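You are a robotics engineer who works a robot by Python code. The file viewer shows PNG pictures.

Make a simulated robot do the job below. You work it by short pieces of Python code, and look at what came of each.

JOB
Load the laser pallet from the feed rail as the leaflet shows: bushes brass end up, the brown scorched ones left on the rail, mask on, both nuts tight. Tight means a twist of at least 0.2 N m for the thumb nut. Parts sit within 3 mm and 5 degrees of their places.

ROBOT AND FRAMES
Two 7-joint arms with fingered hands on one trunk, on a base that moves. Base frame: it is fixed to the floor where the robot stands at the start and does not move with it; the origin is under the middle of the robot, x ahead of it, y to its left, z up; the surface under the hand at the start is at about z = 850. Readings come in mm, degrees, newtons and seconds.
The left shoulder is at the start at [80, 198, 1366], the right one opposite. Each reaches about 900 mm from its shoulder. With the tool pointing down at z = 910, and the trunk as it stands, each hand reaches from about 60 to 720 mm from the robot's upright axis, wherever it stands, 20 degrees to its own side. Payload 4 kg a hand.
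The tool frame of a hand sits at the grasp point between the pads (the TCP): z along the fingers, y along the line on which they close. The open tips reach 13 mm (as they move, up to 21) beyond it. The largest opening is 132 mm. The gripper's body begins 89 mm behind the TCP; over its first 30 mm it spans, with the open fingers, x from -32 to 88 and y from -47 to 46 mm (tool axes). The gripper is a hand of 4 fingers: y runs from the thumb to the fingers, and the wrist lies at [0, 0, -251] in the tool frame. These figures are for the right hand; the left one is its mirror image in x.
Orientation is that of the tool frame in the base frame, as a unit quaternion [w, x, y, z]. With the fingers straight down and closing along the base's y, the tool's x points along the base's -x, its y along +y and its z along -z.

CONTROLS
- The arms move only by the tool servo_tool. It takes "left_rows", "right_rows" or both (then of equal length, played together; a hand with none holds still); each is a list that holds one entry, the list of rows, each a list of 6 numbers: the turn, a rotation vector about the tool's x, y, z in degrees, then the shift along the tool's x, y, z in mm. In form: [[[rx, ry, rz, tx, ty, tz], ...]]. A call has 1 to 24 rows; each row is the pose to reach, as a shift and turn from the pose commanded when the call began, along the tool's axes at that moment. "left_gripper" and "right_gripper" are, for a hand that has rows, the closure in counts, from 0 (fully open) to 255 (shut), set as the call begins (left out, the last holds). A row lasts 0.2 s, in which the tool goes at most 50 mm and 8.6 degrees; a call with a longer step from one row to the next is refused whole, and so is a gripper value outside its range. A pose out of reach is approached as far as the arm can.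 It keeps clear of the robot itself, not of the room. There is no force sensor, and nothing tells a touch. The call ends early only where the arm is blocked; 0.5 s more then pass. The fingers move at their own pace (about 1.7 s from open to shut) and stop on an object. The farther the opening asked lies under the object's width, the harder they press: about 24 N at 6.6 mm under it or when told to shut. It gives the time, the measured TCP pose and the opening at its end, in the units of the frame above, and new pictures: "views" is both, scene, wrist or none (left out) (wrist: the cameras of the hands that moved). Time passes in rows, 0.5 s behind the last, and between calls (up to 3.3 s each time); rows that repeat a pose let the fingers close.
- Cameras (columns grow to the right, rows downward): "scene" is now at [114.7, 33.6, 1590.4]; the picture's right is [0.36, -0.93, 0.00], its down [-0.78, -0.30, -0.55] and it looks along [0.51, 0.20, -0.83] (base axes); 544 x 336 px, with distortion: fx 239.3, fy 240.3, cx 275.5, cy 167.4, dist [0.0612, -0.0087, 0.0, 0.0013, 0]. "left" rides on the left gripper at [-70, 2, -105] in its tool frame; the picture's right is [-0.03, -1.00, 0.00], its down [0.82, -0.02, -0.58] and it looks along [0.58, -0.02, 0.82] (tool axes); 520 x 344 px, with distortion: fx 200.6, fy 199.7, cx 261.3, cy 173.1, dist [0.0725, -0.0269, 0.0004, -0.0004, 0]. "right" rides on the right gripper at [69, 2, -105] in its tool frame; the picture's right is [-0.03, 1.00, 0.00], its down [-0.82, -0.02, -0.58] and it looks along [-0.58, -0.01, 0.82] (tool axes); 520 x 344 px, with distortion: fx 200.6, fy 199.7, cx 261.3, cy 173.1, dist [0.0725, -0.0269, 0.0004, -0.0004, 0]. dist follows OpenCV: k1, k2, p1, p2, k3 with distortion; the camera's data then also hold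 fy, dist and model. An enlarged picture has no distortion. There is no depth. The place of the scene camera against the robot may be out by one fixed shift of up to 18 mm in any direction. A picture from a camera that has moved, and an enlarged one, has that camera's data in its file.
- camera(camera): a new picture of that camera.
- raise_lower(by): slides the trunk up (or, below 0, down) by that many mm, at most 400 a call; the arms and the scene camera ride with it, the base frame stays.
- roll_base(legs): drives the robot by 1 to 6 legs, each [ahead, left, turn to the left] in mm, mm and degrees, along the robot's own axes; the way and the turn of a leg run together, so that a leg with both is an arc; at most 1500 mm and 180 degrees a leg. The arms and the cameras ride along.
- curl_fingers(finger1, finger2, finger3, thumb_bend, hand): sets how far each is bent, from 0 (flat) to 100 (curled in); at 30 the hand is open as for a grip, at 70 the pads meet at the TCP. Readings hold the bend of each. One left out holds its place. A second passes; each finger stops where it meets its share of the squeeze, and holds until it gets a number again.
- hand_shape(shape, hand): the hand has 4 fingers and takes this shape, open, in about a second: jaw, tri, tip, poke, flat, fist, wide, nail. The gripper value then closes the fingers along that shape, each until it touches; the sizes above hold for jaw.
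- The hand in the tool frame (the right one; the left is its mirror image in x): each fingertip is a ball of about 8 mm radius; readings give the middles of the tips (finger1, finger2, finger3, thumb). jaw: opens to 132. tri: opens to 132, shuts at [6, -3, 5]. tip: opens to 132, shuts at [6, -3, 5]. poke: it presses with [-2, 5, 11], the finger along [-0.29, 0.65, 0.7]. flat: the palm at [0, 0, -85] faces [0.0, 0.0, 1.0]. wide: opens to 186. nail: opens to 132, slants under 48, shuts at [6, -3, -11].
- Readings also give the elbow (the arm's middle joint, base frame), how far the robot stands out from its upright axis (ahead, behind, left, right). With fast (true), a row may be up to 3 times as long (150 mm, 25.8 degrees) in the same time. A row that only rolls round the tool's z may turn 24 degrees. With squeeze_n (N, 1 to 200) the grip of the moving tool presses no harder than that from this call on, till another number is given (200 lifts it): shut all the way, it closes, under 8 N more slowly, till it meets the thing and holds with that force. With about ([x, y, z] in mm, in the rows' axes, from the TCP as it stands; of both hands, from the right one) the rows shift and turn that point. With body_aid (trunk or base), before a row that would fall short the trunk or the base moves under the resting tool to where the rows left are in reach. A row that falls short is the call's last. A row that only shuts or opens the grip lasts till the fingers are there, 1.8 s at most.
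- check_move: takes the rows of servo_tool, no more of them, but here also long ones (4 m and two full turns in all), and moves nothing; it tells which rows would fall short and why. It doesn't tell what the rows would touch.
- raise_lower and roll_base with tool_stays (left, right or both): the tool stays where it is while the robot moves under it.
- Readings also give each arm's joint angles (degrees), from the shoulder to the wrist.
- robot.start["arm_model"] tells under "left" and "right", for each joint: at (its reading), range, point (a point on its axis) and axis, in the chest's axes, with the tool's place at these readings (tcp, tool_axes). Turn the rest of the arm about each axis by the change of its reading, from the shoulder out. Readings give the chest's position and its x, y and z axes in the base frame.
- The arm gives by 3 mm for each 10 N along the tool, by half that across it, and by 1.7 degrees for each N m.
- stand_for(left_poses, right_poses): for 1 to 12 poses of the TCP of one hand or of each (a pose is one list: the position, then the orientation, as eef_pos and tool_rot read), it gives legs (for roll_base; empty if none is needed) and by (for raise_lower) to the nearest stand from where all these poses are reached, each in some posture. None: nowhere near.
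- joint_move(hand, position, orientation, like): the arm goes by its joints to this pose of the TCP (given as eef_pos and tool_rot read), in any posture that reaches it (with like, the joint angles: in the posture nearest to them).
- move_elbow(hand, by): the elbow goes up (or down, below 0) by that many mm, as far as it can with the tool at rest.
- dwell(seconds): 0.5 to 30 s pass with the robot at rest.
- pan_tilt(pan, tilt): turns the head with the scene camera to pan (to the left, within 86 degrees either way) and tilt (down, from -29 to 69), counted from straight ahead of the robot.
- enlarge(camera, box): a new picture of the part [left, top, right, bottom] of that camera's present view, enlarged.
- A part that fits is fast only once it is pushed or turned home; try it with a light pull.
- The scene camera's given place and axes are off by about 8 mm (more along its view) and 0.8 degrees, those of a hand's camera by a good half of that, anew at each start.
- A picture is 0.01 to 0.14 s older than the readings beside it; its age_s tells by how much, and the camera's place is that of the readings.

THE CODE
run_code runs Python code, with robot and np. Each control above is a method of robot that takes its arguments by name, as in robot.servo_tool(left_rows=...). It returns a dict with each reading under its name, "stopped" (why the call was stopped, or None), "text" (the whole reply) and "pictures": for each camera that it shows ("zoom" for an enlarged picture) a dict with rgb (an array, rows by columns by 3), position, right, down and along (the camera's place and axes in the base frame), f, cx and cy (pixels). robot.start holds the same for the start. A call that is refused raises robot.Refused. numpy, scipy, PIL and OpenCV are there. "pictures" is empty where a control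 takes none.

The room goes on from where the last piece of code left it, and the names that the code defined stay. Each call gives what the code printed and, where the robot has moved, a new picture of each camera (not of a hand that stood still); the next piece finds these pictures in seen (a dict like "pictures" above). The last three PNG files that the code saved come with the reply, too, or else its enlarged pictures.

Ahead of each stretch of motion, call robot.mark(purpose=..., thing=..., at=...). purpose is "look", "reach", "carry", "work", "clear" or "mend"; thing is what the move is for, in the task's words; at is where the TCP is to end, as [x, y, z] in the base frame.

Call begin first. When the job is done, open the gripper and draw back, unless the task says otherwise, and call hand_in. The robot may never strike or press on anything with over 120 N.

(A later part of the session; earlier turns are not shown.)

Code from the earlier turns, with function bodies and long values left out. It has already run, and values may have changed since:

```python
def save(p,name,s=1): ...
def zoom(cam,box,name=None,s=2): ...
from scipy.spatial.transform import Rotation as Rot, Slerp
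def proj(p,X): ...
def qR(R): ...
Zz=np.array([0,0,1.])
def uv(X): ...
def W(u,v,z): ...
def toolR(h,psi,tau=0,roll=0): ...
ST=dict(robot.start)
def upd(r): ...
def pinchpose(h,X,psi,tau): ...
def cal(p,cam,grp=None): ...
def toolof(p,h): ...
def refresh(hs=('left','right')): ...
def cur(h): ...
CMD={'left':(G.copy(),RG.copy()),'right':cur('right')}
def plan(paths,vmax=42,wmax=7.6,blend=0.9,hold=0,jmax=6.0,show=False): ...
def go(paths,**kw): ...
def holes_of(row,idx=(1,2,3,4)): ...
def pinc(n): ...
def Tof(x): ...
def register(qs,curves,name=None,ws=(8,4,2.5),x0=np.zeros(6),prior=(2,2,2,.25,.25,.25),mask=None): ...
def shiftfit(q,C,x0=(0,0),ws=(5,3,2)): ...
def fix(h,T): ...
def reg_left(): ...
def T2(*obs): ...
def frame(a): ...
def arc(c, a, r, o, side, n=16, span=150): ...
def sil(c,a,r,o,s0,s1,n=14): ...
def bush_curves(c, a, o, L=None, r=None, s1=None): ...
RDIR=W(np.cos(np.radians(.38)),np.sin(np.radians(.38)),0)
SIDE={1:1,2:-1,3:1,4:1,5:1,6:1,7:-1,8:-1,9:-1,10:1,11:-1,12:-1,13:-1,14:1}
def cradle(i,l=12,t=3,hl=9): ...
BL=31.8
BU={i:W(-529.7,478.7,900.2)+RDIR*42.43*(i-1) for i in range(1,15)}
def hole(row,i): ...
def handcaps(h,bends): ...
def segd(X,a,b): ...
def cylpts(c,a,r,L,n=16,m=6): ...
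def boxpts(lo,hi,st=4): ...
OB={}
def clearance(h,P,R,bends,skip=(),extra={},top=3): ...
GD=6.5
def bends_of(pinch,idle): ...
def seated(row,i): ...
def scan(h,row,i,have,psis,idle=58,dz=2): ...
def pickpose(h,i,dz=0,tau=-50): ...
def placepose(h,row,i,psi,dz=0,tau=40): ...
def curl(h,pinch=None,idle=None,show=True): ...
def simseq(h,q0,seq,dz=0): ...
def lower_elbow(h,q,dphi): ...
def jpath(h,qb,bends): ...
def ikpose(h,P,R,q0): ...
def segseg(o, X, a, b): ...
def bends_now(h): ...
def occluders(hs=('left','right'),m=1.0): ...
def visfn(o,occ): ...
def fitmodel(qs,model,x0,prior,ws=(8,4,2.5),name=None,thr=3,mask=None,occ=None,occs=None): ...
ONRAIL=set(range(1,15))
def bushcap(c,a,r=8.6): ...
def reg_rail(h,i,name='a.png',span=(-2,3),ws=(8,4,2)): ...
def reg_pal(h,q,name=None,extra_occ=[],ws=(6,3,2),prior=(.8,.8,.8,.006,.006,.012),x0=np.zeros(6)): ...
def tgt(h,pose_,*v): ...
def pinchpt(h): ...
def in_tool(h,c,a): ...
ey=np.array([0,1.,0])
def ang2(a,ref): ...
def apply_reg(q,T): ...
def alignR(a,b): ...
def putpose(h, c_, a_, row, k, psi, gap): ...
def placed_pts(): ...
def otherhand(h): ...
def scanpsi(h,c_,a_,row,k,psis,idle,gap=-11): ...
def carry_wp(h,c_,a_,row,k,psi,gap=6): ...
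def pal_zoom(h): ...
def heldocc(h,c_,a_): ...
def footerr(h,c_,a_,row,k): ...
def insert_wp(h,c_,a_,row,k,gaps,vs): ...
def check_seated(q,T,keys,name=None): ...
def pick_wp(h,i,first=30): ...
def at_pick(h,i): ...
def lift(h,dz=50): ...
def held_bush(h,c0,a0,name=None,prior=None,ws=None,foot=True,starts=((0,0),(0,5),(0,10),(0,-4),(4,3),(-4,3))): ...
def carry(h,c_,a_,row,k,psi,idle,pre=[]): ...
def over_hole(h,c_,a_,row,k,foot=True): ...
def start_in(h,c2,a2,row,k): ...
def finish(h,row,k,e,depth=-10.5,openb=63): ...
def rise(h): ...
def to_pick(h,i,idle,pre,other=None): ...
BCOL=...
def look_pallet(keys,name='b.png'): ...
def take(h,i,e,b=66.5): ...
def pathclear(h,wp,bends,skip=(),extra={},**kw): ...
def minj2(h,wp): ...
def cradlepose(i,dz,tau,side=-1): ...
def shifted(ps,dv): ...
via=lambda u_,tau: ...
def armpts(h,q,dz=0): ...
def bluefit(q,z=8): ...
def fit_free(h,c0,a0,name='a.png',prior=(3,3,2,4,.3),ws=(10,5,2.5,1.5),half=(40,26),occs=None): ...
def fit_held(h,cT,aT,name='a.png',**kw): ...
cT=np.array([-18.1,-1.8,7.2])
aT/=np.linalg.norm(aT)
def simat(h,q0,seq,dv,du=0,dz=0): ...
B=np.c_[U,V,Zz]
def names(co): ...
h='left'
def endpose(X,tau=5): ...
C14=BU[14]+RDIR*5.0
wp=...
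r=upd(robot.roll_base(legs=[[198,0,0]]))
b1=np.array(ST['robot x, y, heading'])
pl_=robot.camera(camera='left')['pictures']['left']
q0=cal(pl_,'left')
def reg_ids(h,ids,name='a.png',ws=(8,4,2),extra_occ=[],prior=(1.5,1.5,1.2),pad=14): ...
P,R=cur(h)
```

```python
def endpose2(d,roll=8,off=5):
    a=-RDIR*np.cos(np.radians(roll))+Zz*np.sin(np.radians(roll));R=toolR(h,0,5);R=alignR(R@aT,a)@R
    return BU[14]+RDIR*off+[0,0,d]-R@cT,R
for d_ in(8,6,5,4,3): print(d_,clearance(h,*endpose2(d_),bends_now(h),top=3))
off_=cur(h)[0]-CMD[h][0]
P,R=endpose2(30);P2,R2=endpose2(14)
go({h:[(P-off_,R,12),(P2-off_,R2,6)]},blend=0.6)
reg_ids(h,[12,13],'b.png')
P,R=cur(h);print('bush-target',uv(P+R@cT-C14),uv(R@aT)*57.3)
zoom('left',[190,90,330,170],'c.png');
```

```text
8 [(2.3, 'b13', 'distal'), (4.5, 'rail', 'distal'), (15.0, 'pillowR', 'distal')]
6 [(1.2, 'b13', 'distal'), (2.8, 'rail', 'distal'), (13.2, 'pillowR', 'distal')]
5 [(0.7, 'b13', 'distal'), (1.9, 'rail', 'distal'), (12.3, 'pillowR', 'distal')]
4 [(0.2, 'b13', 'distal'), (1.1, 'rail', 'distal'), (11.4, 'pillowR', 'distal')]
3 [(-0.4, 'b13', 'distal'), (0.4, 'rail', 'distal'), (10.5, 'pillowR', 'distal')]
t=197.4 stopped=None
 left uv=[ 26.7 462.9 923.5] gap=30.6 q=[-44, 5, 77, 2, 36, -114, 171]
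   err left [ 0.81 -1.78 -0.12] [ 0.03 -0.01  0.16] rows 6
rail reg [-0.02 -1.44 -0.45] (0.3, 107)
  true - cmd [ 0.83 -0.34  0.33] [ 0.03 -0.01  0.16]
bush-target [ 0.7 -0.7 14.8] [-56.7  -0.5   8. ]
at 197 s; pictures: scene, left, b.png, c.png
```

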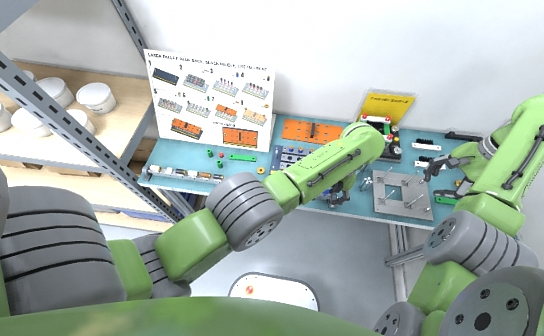

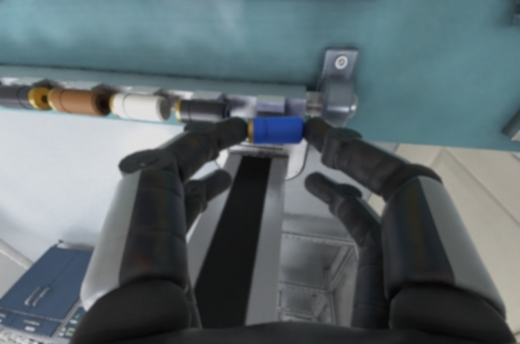

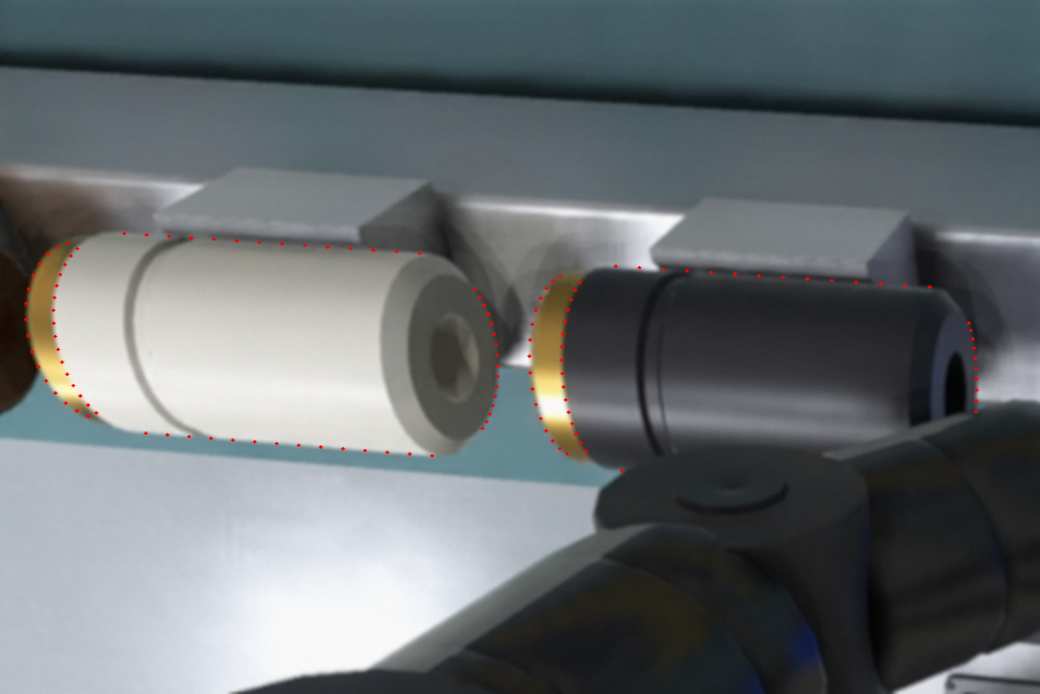

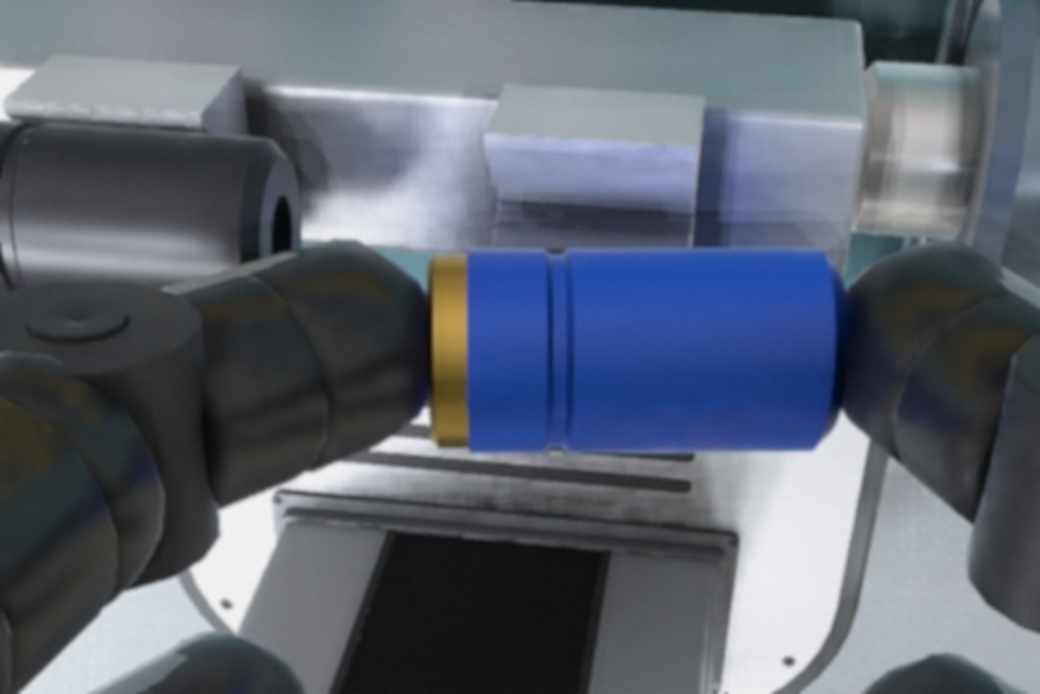

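```python
c0,R0=CMD[h]
go({h:[(c0+W(-0.5,0.7,-9.6),R0,3.5)]},blend=0.3)
reg_ids(h,[12,13],'b.png',ws=(6,3,2))
P,R=cur(h);print('bush-target',uv(P+R@cT-C14),uv(R@aT)*57.3)
zoom('left',[190,90,330,170],'c.png');
```

```text
t=198.4 stopped=None
 left uv=[ 26.1 462.4 913.8] gap=30.6 q=[-44, 5, 76, 2, 35, -113, 170]
   err left [ 0.68 -2.93 -0.23] [0.12 0.04 0.03] rows 4
rail reg [0.38 0.68 0.55] (0.42, 43)
  true - cmd [ 0.3  -3.6  -0.78] [0.12 0.04 0.03]
bush-target [-0.3 -3.3  4.1] [-56.7  -0.4   8. ]
at 198 s; pictures: scene, left, b.png, c.png
```

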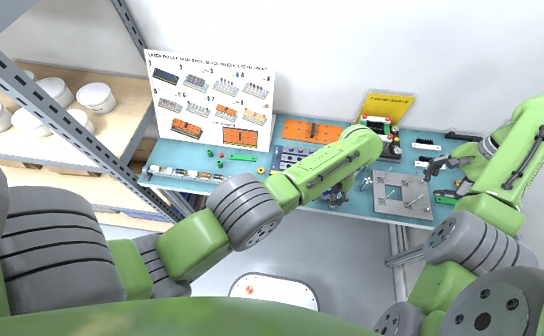

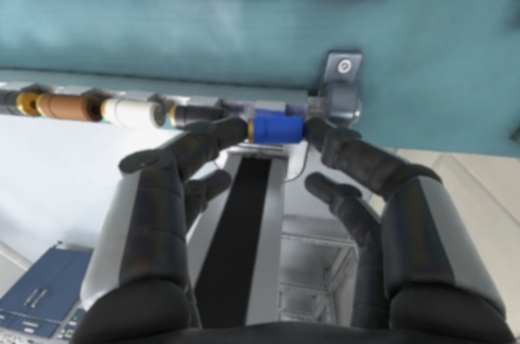

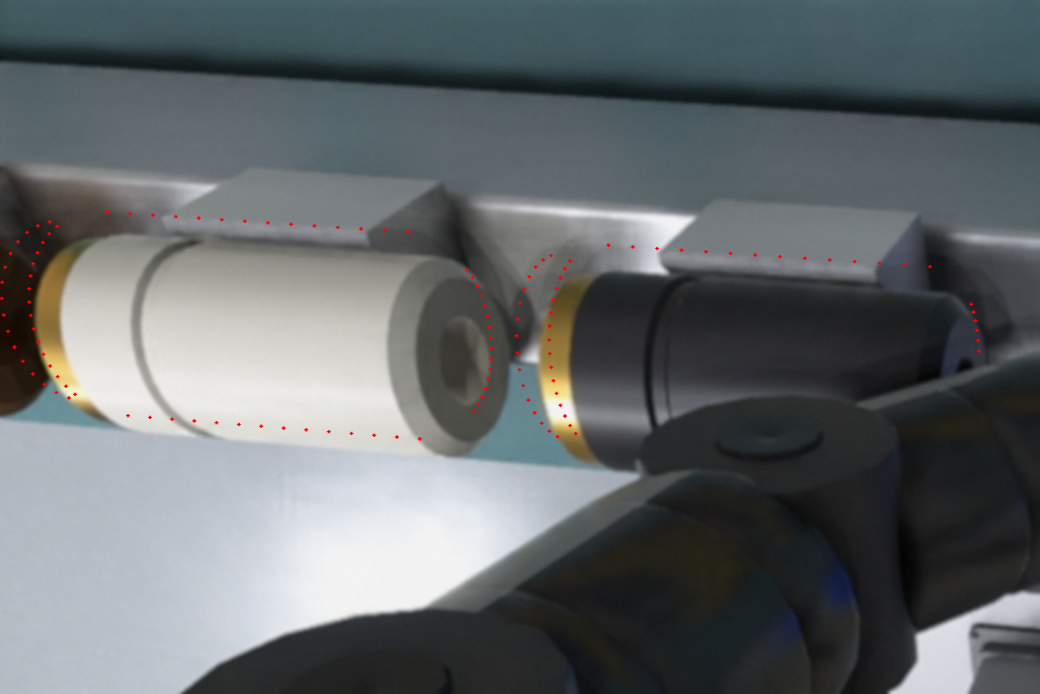

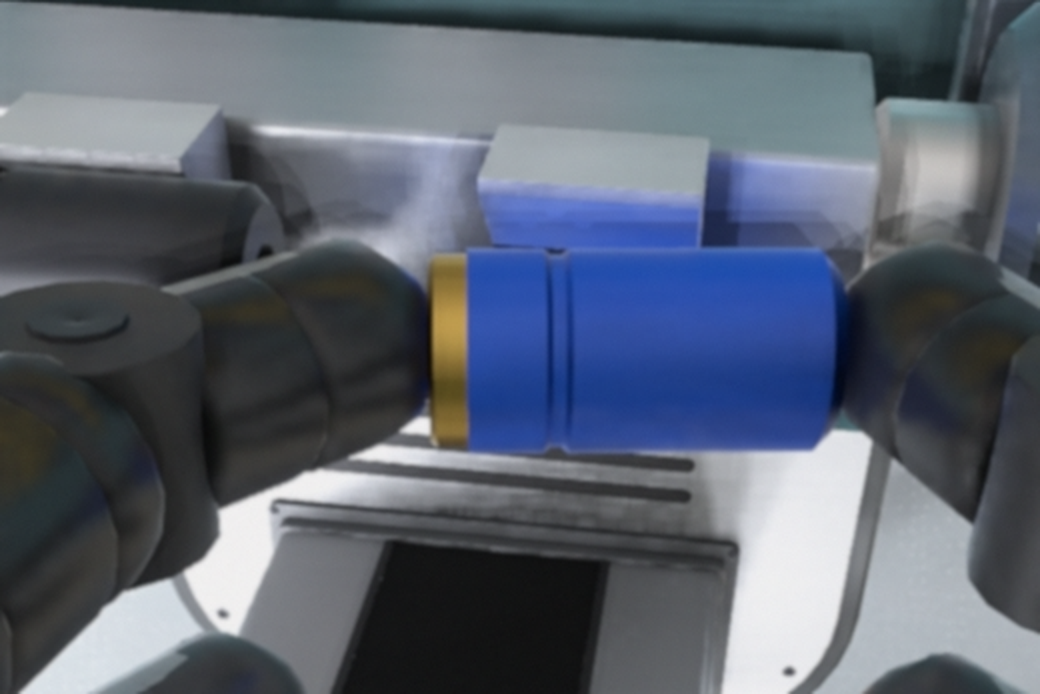

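```python
def reg_ids(h,ids,name='a.png',ws=(6,3,2),extra_occ=[],prior=(2,2,1.5),pad=14,starts=None):
    refresh([h]);q0=cal(robot.camera(camera=h)['pictures'][h],h);o=q0['position']
    px=proj(q0,np.array([BU[k]+s*RDIR*20 for k in ids for s in(-1,1)]))
    q=cal(zoom(h,[px[:,0].min()-pad/2,px[:,1].min()-pad,px[:,0].max()+pad/2,px[:,1].max()+pad]),h);curves=[];occs=[]
    for k in ids:
        Cs=bush_curves(BU[k],RDIR*SIDE[k],o);curves+=Cs;occs+=[[bushcap(BU[j],RDIR) for j in ONRAIL if abs(j-k)==1]]*len(Cs)
    m=lambda x:[C+B@x for C in curves];best=None;d0=uv(cur(h)[0]-CMD[h][0])
    for s in starts or [np.zeros(3),d0,d0/2,d0+[1,0,0],d0-[1,0,0],d0+[0,1.2,0],d0-[0,1.2,0]]:
        x=fitmodel([q],m,np.array(s,float),prior,ws=ws,occ=occluders([h])+extra_occ,occs=occs);sc=fitmodel.q[1]/(0.5+fitmodel.q[0])
        if best is None or sc>best[0]: best=(sc,x)
    x=fitmodel([q],m,best[1],prior,ws=(2.5,2),name=[name] if name else None,occ=occluders([h])+extra_occ,occs=occs)
    with np.printoptions(precision=2): print('rail reg',x,fitmodel.q)
    fix(h,(np.eye(3),B@x))
reg_ids(h,[12,13],'b.png')
P,R=cur(h);print('bush-target',uv(P+R@cT-C14),uv(R@aT)*57.3)
```

```text
rail reg [ 0.28 -1.95 -1.3 ] (0.35, 95)
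  true - cmd [ 0.39 -0.98  1.07] [0.12 0.04 0.03]
bush-target [-0.2 -0.7  5.9] [-56.7  -0.4   8. ]
at 198 s; pictures: b.png
```

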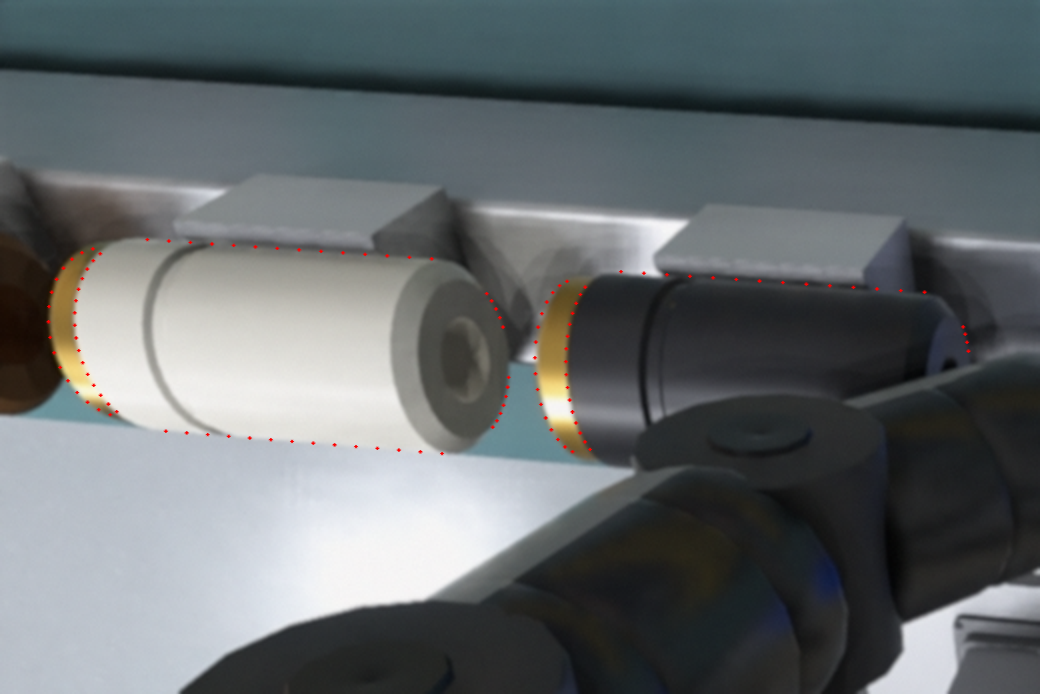

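```python
r=upd(robot.curl_fingers(hand='left',thumb_bend=58.5));refresh([h]);print(ST['left_fingertips'])
zoom('left',[190,90,330,170],'c.png');zoom('scene',[305,180,345,210],'d.png');
```

```text
[[-19.0, 23.3, 4.6], [17.7, 33.8, 4.8], [18.8, -32.0, 4.6], [-19.0, -27.4, 5.9]]
at 200 s; pictures: scene, left, c.png, d.png
```

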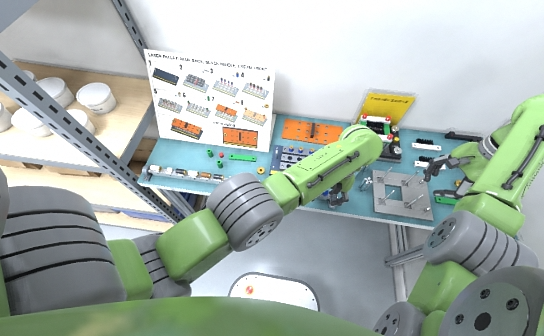

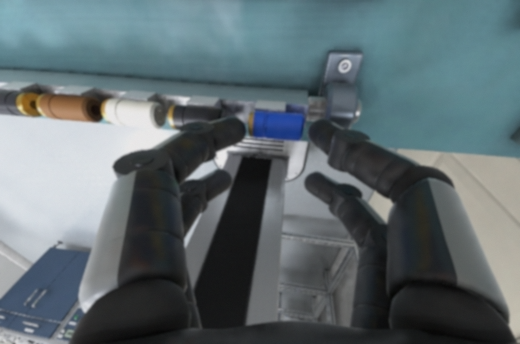

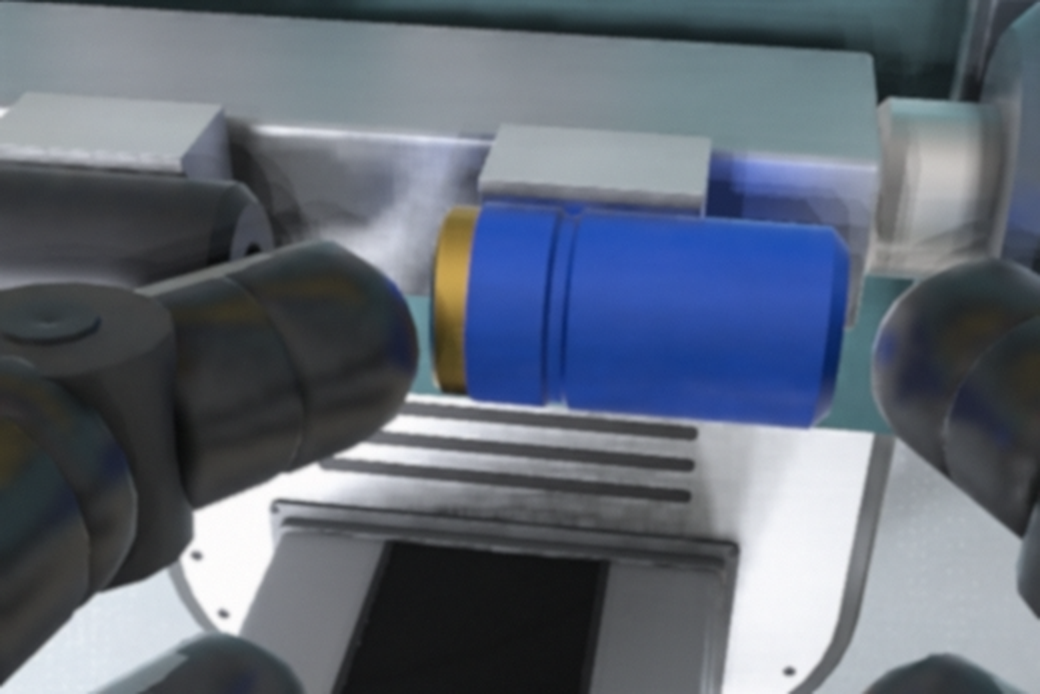

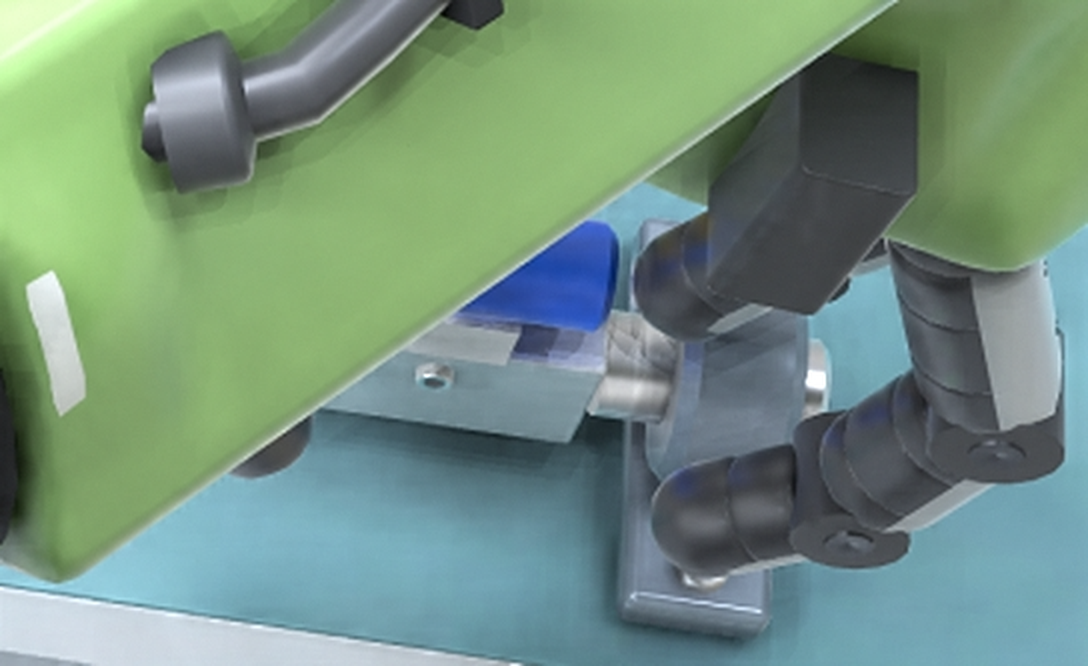

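```python
reg_ids(h,[12],'b.png')
P,R=cur(h);dreg=P-toolof(robot.camera(camera=h)['pictures'][h],h)[0]
c14,a14=fit_free(h,C14-dreg,-RDIR,'a.png',prior=(2,.4,.4,.5,.5),ws=(6,3,2),half=(52,32));print(uv(c14+dreg),uv(BU[14]))
BU14_0=BU[14].copy();BU[14]=BU14_0+RDIR*((c14+dreg-BU14_0)@RDIR);SIDE[14]=-1;BCOL[14]='blue';ONRAIL.add(14)
print(uv(BU[14]),BCOL)
OB['b14']=OB['b13']+(BU[14]-BU[13])
c0,R0=CMD[h]
Rz=lambda d:Rot.from_euler('z',d,degrees=True).as_matrix()
pre=[(c0+[0,0,14],Rz(-2)@R0,8),(c0+[0,0,42],Rz(-12)@R0,20),pinchpose(h,BU[14]+W(0,12,62),-50,-20)]
wp=pre+[tgt(h,pickpose(h,14,56)),tgt(h,pickpose(h,14,34),13),tgt(h,pickpose(h,14,14),8)]
print(minj2(h,wp));pl=plan({h:wp},show=True)[h]
for k,(P,R) in enumerate(pl): print(k,clearance(h,P,R,bends_now(h),extra={**placed_pts(),**otherhand(h)},top=2))
```

```text
rail reg [ 0.36 -2.01 -1.23] (0.25, 50)
  true - cmd [ 0.27 -1.03  1.01] [0.12 0.04 0.02]
free bush [ 0.35  0.28  0.35 -0.16 -0.07] (0.29, 65)
[ 26.5 482.1 900.6] [ 21.9 482.4 900.2]
[ 26.5 482.4 900.2] {1: 'cream', 2: 'blue', 3: 'black', 4: 'cream', 6: 'black', 7: 'blue', 8: 'cream', 9: 'blue', 10: 'black', 12: 'cream', 13: 'black', 14: 'blue'}
-43.03363285942666
left rows 24 ik err 0.2 qend [-14 -28  70  40  77 -88  28] min [ -45  -43   70    2   30 -119   28] max [-14   6  95  48  77 -83 170]
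0 [(-0.5, 'b13', 'distal'), (1.5, 'b14', 'distal')]
1 [(2.9, 'b14', 'distal'), (5.4, 'b13', 'distal')]
2 [(12.7, 'b14', 'distal'), (17.8, 'b13', 'distal')]
3 [(29.6, 'b14', 'distal'), (35.4, 'b13', 'distal')]
4 [(34.2, 'b14', 'distal'), (39.4, 'b13', 'distal')]
5 [(36.3, 'b14', 'distal'), (40.1, 'b13', 'distal')]
6 [(37.6, 'b13', 'distal'), (38.3, 'b14', 'distal')]
7 [(35.9, 'b13', 'distal'), (40.4, 'b14', 'distal')]
8 [(34.9, 'b13', 'distal'), (42.2, 'b12', 'distal')]
9 [(35.0, 'b13', 'distal'), (42.2, 'b12', 'distal')]
10 [(35.7, 'b13', 'distal'), (42.8, 'b12', 'distal')]
11 [(33.8, 'b13', 'distal'), (41.7, 'b12', 'distal')]
12 [(31.8, 'b13', 'distal'), (40.2, 'rail', 'distal')]
13 [(30.5, 'b13', 'distal'), (38.1, 'rail', 'distal')]
14 [(29.7, 'b13', 'distal'), (36.5, 'rail', 'distal')]
15 [(29.2, 'b13', 'distal'), (34.9, 'b14', 'distal')]
16 [(28.7, 'b13', 'distal'), (33.4, 'b14', 'distal')]
17 [(28.4, 'b13', 'distal'), (32.0, 'b14', 'distal')]
18 [(25.8, 'b13', 'distal'), (29.5, 'b14', 'distal')]
19 [(19.2, 'b13', 'distal'), (21.1, 'rail', 'distal')]
20 [(15.4, 'rail', 'distal'), (16.2, 'b13', 'distal')]
21 [(14.1, 'rail', 'distal'), (16.3, 'b13', 'distal')]
22 [(12.0, 'b14', 'distal'), (14.2, 'rail', 'distal')]
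23 [(11.1, 'b14', 'distal'), (14.1, 'rail', 'distal')]
at 200 s; pictures: b.png, a.png
```

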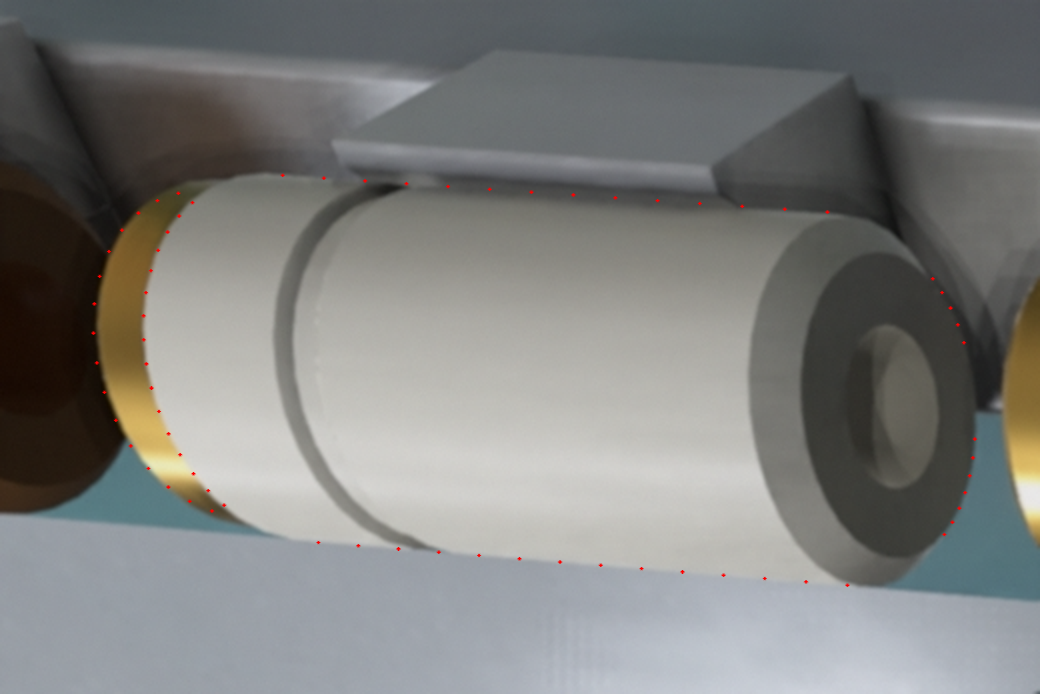

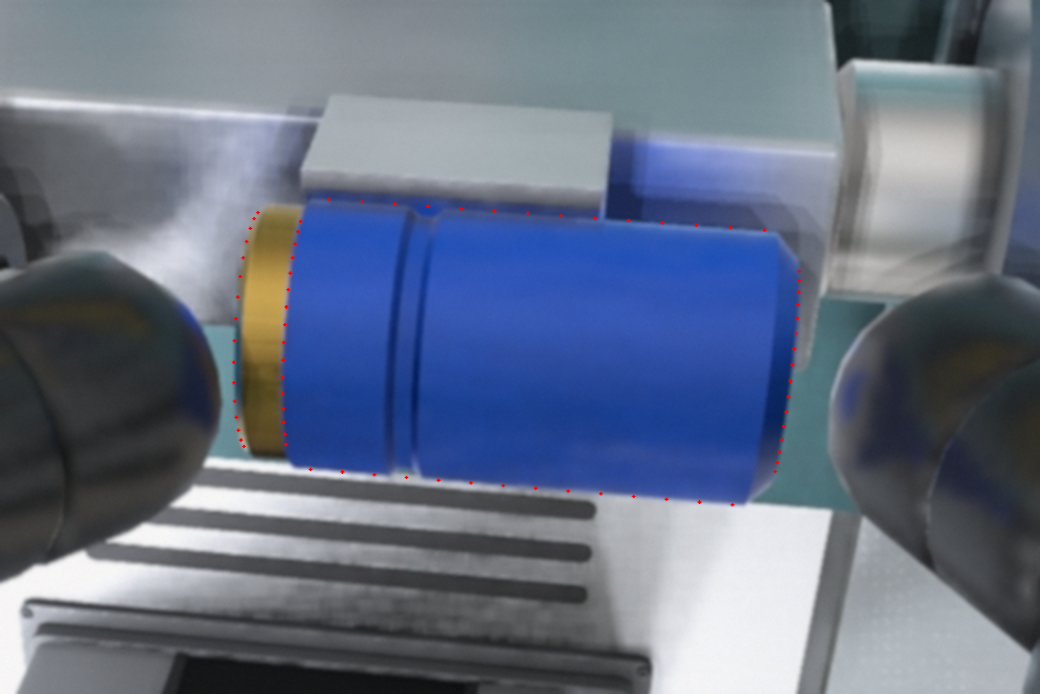

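```python
pre=[(c0+W(0.5,0,14),Rz(-2)@R0,8),(c0+[0,0,42],Rz(-12)@R0,20),pinchpose(h,BU[14]+W(0,22,62),-70,0),pinchpose(h,BU[14]+W(0,16,62),-93,-28)]
wp=pre+[tgt(h,pickpose(h,14,52)),tgt(h,pickpose(h,14,34),13),tgt(h,pickpose(h,14,14),8)]
m2=minj2(h,wp);print(m2);pl=plan({h:wp},show=True)[h]
cl=[clearance(h,P,R,bends_now(h),extra={**placed_pts(),**otherhand(h)},top=1)[0] for P,R in pl];print(min(cl[3:]))
assert m2>-38 and min(cl[3:])[0]>8
robot.mark(purpose='mend',thing='blue bush (new grip)',at=pickpose(h,14)[0].tolist())
go({h:wp})
curl(h,63,58)
e=at_pick(h,14)
```

```text
-31.556401393115237
left rows 25 ik err 0.2 qend [-14 -28  69  42  77 -88  29] min [ -45  -31   69    2   35 -120   29] max [-14   6  84  44  77 -88 170]
(11.1, 'b14', 'distal')
t=205.6 stopped=None
 left uv=[  3.  480.3 903.8] gap=35.5 q=[-14, -29, 70, 42, 76, -88, 30]
   err left [ 1.39 -1.96  0.16] [ 0.11 -0.3   0.13] rows 25
curl left None [63.0, 57.0, 57.0, 64.0] [[-18.2, 19.9, 4.5], [18.1, 29.0, 5.5], [18.4, -30.0, 5.6], [-18.5, -19.3, 6.3]]
rail reg [-0.43 -0.73  1.32] (0.35, 91)
  true - cmd [ 1.82 -1.19 -1.16] [ 0.12 -0.3   0.15]
pinch - wanted [ 1.8 -1.2 12.9]
at 206 s; pictures: scene, left, a.png
```

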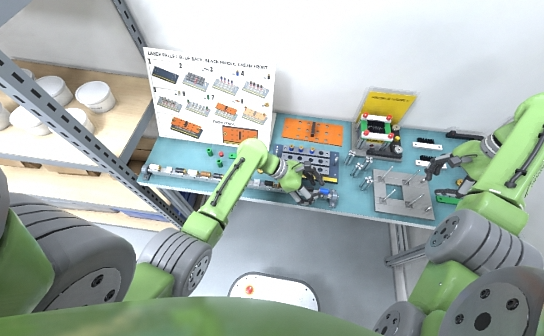

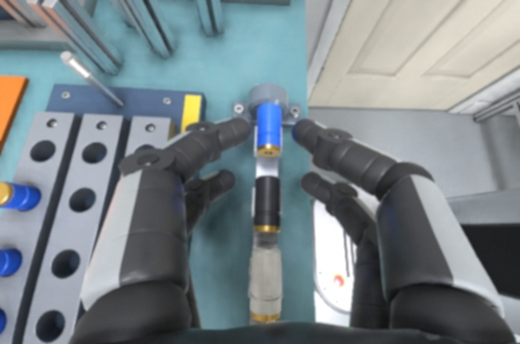

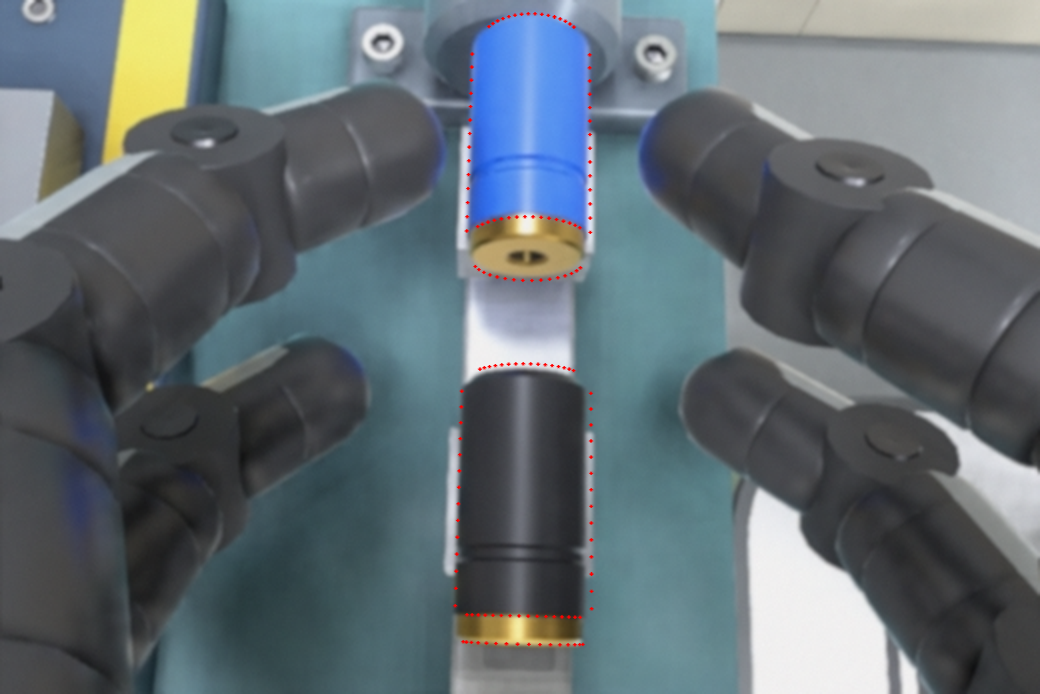

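```python
def reg_rail2(h,ids,free=(),name='a.png',ws=(5,3,2),prior=(1.5,1.5,1.5)):
    refresh([h]);q0=cal(robot.camera(camera=h)['pictures'][h],h);o=q0['position']
    px=proj(q0,np.array([BU[k]+s*RDIR*20 for k in ids for s in(-1,1)]));cx=px[:,0].mean();y0,y1=max(px[:,1].min()-4,0),min(px[:,1].max()+4,318)
    qs=[cal(zoom(h,[cx-30,a,cx+30,b]),h) for a,b in([(y0,y1)] if y1-y0<130 else [(y0,(y0+y1)/2+8),((y0+y1)/2-8,y1)])]
    curves=[];occs=[];own=[]
    for k in ids:
        Cs=bush_curves(BU[k],RDIR*SIDE[k],o,r=7.9);curves+=Cs;own+=[k]*len(Cs);occs+=[[bushcap(BU[j],RDIR) for j in ONRAIL if abs(j-k)==1]]*len(Cs)
    m=lambda x:[C+B@x[:3]+(RDIR*x[3+free.index(k)] if k in free else 0) for C,k in zip(curves,own)]
    x=fitmodel(qs,m,np.zeros(3+len(free)),list(prior)+[2]*len(free),ws=ws,name=[name,'b.png'][:len(qs)] if name else None,occ=occluders([h]),occs=occs)
    with np.printoptions(precision=2): print('rail reg',x,fitmodel.q)
    fix(h,(np.eye(3),B@x[:3]));return x
x=reg_rail2(h,[12,13,14],free=(13,))
print('pinch - wanted',uv(pinchpt(h)-(BU[14]+RDIR*SIDE[14]*(16-GD))))
```

```text
rail reg [ 0.73 -0.52 -0.66 -1.21] (0.44, 189)
  true - cmd [ 0.66 -1.4   0.82] [ 0.12 -0.3   0.15]
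pinch - wanted [ 0.6 -1.4 14.9]
at 206 s; pictures: a.png, b.png
```

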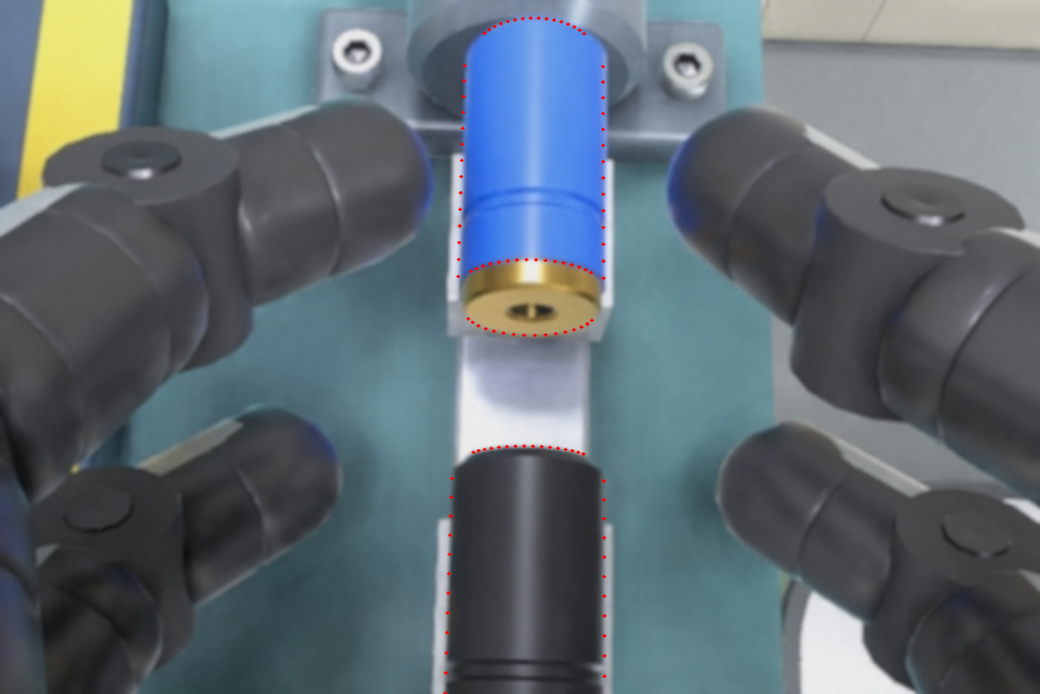

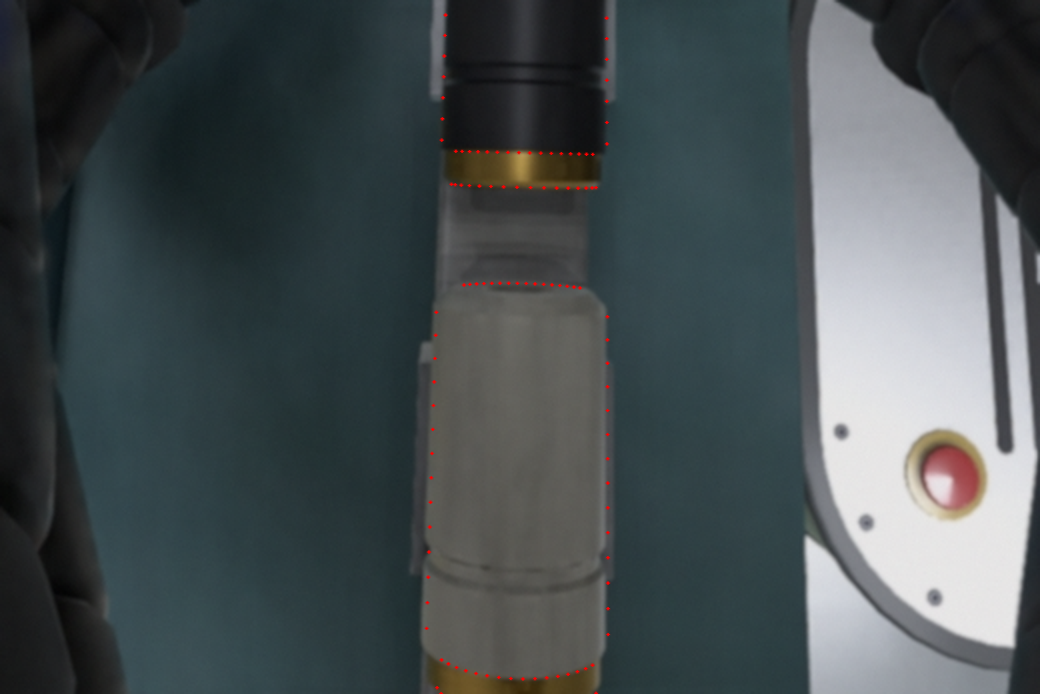

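```python
BU[13]=BU[13]+RDIR*x[3];OB['b13']=OB['b13']+RDIR*x[3]
def pickerr(h,i):
    e=uv(pinchpt(h)-(BU[i]+RDIR*SIDE[i]*(16-GD)));print('pinch - wanted',e);return e
e=pickerr(h,14)
def descend(h,e,dz=0.0):
    d=W(*(np.array([0,0,dz])-e));c0,R0=CMD[h]
    go({h:[(c0+d+[0,0,7],R0,5),(c0+d,R0,4)]},blend=0.4,quiet=True)
descend(h,e)
x=reg_rail2(h,[12,13,14]);e=pickerr(h,14)
```

```text
pinch - wanted [ 0.6 -1.4 14.9]
rail reg [ 0.03 -0.28 -0.08] (0.35, 177)
  true - cmd [-0.22 -1.17  0.76] [ 0.16 -0.18  0.2 ]
pinch - wanted [-0.9  0.2 -0.1]
at 208 s; pictures: scene, left, a.png, b.png
```

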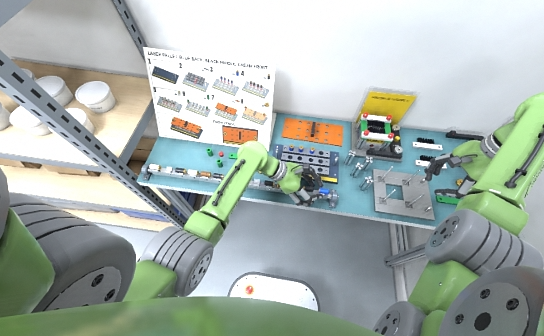

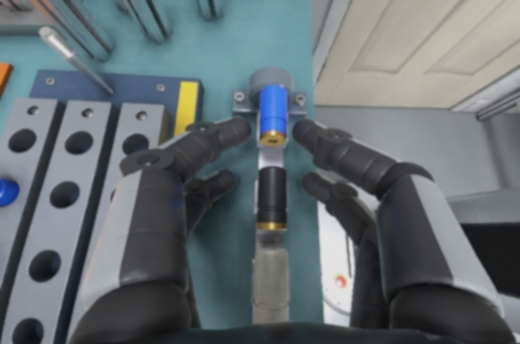

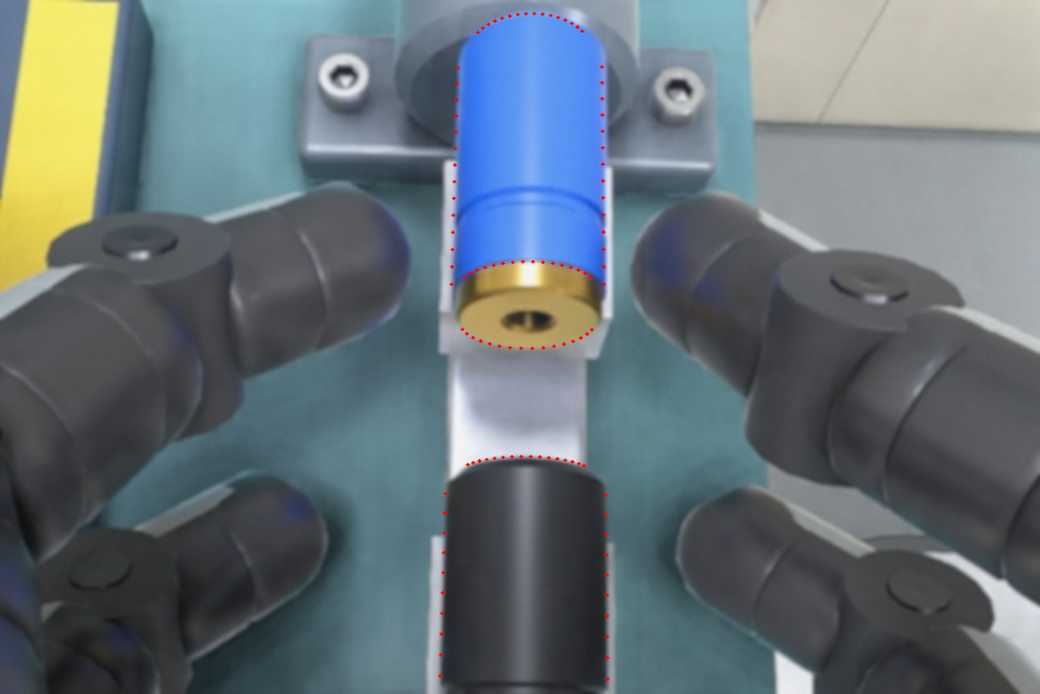

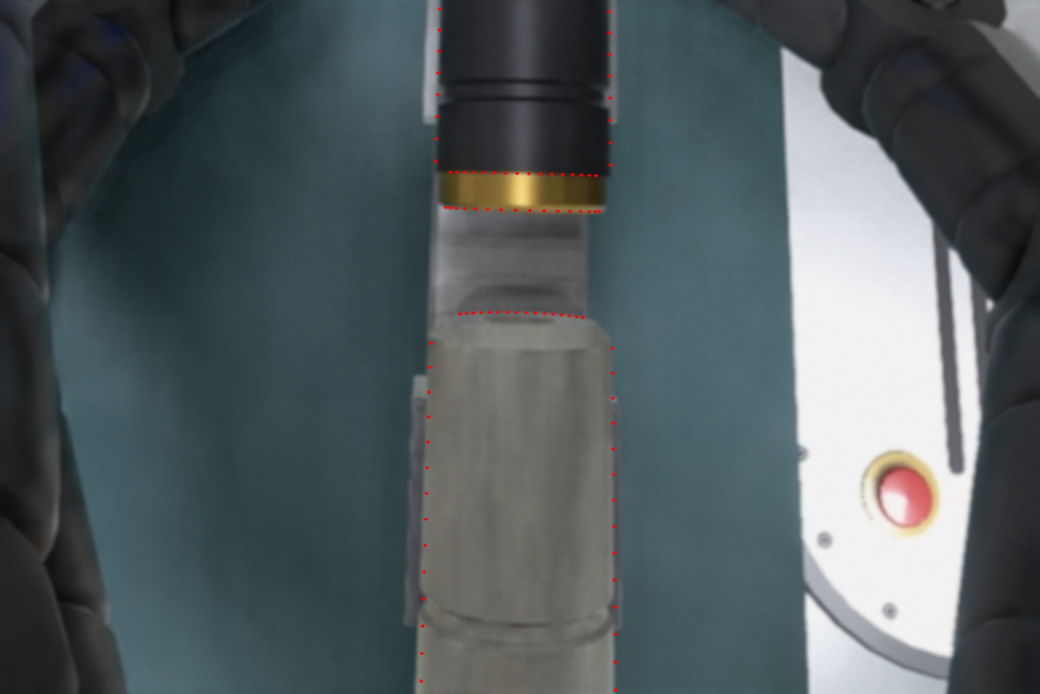

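```python
cB,aB=in_tool(h,BU[14],RDIR*SIDE[14])
scanpsi(h,cB,aB,'B',4,[-160,-155,-150,-145,-140,-135,-130],58)
for psi in(-150,-140):
    wp=lift(h,52)+carry_wp(h,cB,aB,'B',4,psi);print(psi,pathclear(h,wp,bends_of(66,58),extra={**placed_pts(),**otherhand(h)},skip=('b14',)),minj2(h,wp))
```

```text
-160 [(0.9, 'B3', 'distal'), (6.9, 'strips', 'distal'), (11.3, 'stR', 'PIP')]
-155 [(2.6, 'B3', 'distal'), (7.0, 'strips', 'distal'), (13.5, 'sample', 'PIP')]
-150 [(4.2, 'B3', 'distal'), (7.0, 'strips', 'distal'), (14.9, 'sample', 'PIP')]
-145 [(5.7, 'B3', 'distal'), (7.1, 'strips', 'distal'), (11.4, 'sample', 'PIP')]
-140 [(6.9, 'strips', 'distal'), (7.1, 'B3', 'distal'), (8.7, 'sample', 'PIP')]
-135 [(6.9, 'strips', 'distal'), (7.3, 'sample', 'PIP'), (8.6, 'B3', 'distal')]
-130 [(6.2, 'sample', 'prox'), (7.0, 'strips', 'distal'), (10.0, 'P2', 'camera')]
left rows 25 ik err 0.1 qend [-44  20  40  25 -12 -91  18] min [ -44  -31   40   25  -12 -105   17] max [-14  20  76  44  77 -87  37]
-150 ((8.9, 'rail', 'distal'), 2) -31.17608958310242
left rows 25 ik err 0.2 qend [-45  31  32  18 -12 -95  31] min [ -45  -31   32   18  -12 -108   28] max [-14  31  77  44  77 -87  41]
-140 ((8.8, 'rail', 'distal'), 2) -31.26495922691424
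at 208 s; pictures: none, as the robot has not moved
```

```python
def pinch_up(h,i,b=66.3):
    cB,aB=in_tool(h,BU[i],RDIR*SIDE[i]);curl(h,b)
    c_,a_=held_bush(h,cB,aB,'c.png',starts=((0,0),));assert held_bush.score>30
    ONRAIL.discard(i);OB.pop('b%d'%i,None)
    p=c_+a_*(BL/2-GD);e2=np.cross(a_,ey);s=-1 if h=='left' else 1;a=a_+s*np.radians(3)*e2/np.linalg.norm(e2);a/=np.linalg.norm(a)
    return p-a*(BL/2-GD),a
c_,a_=pinch_up(h,14)
print(c_,a_,ST['left_finger_gap'])
```

```text
curl left None [66.0, 57.0, 57.0, 66.0] [[-18.4, 14.7, 6.2], [18.1, 29.0, 5.5], [18.4, -30.0, 5.6], [-17.8, -15.3, 4.8]]
held bush d(axial,y,normal,tilt y,tilt n) [-0.18  0.68 -0.3  -0.67 -1.79] score 83 of 112 [0.2, -0.4, -0.0, -0.3, 0.7, 0.7, -0.0]
[-24.4   0.5  13.3] [ 0.6 -0.  -0.8] 14.7
at 209 s; pictures: scene, left, c.png
```

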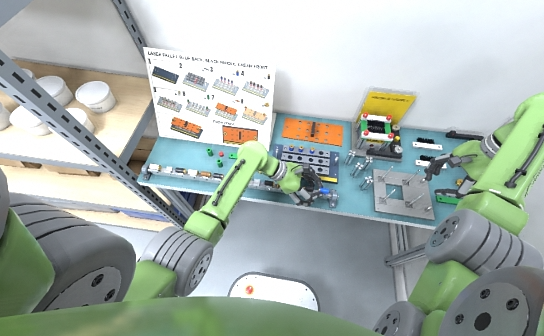

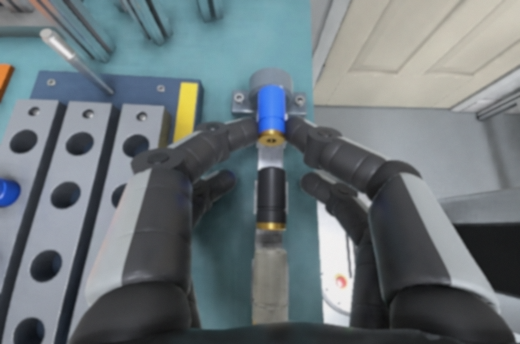

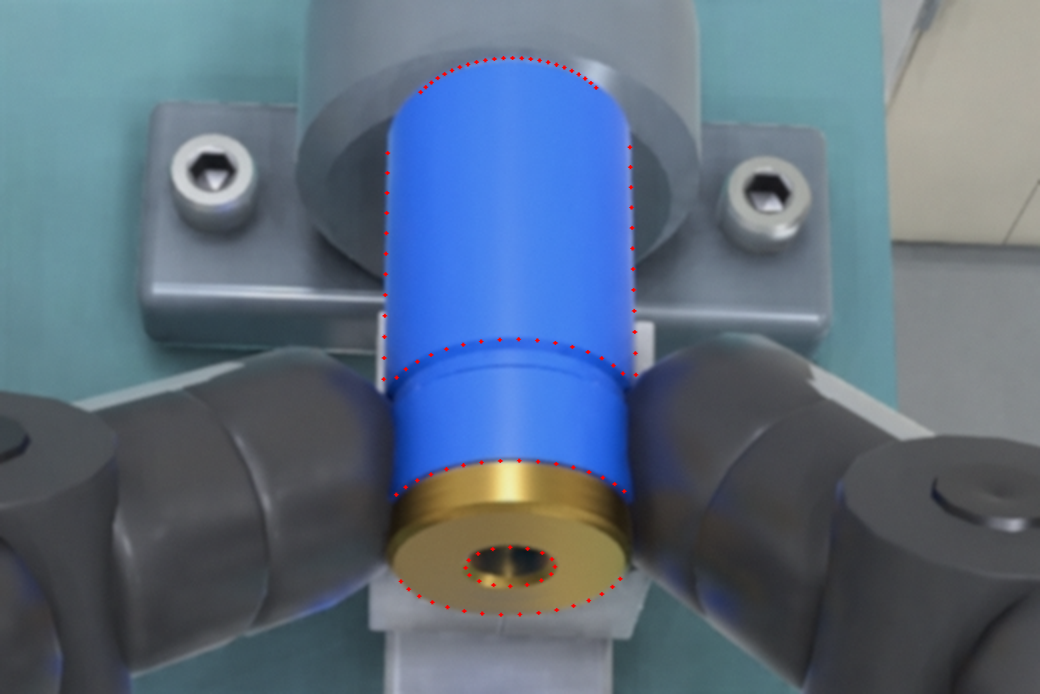

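```python
c2,a2=carry(h,c_,a_,'B',4,-143,58,pre=lift(h,52))
```

```text
left rows 24 ik err 0.1 qend [-43  29  35  21  -7 -95  24] min [ -43  -31   35   21   -7 -108   23] max [-14  29  76  44  77 -87  39]
((8.9, 'rail', 'distal'), 2)
t=214.6 stopped=None
 left uv=[  5.1 648.5 923.9] gap=10.7 q=[-43, 27, 37, 20, -6, -96, 24]
   err left [-0.34 -2.15  0.52] [-0.05 -0.07  0.12] rows 24
held bush d(axial,y,normal,tilt y,tilt n) [ 0.1   0.54 -0.06  0.09  2.35] score 70 of 100 [-0.1, 1.1, 0.1, -0.3, 0.8, 0.5, 0.0]
pallet reg [ 0.47  0.5   1.19 -0.    0.   -0.  ] (0.33, 297)
  true - cmd [-0.81 -2.65 -0.67] [-0.05 -0.07  0.13]
  foot - hole [ 0.32 -3.24  5.46] tilt [-1.41  1.98]
at 215 s; pictures: scene, left, a.png, b.png
```

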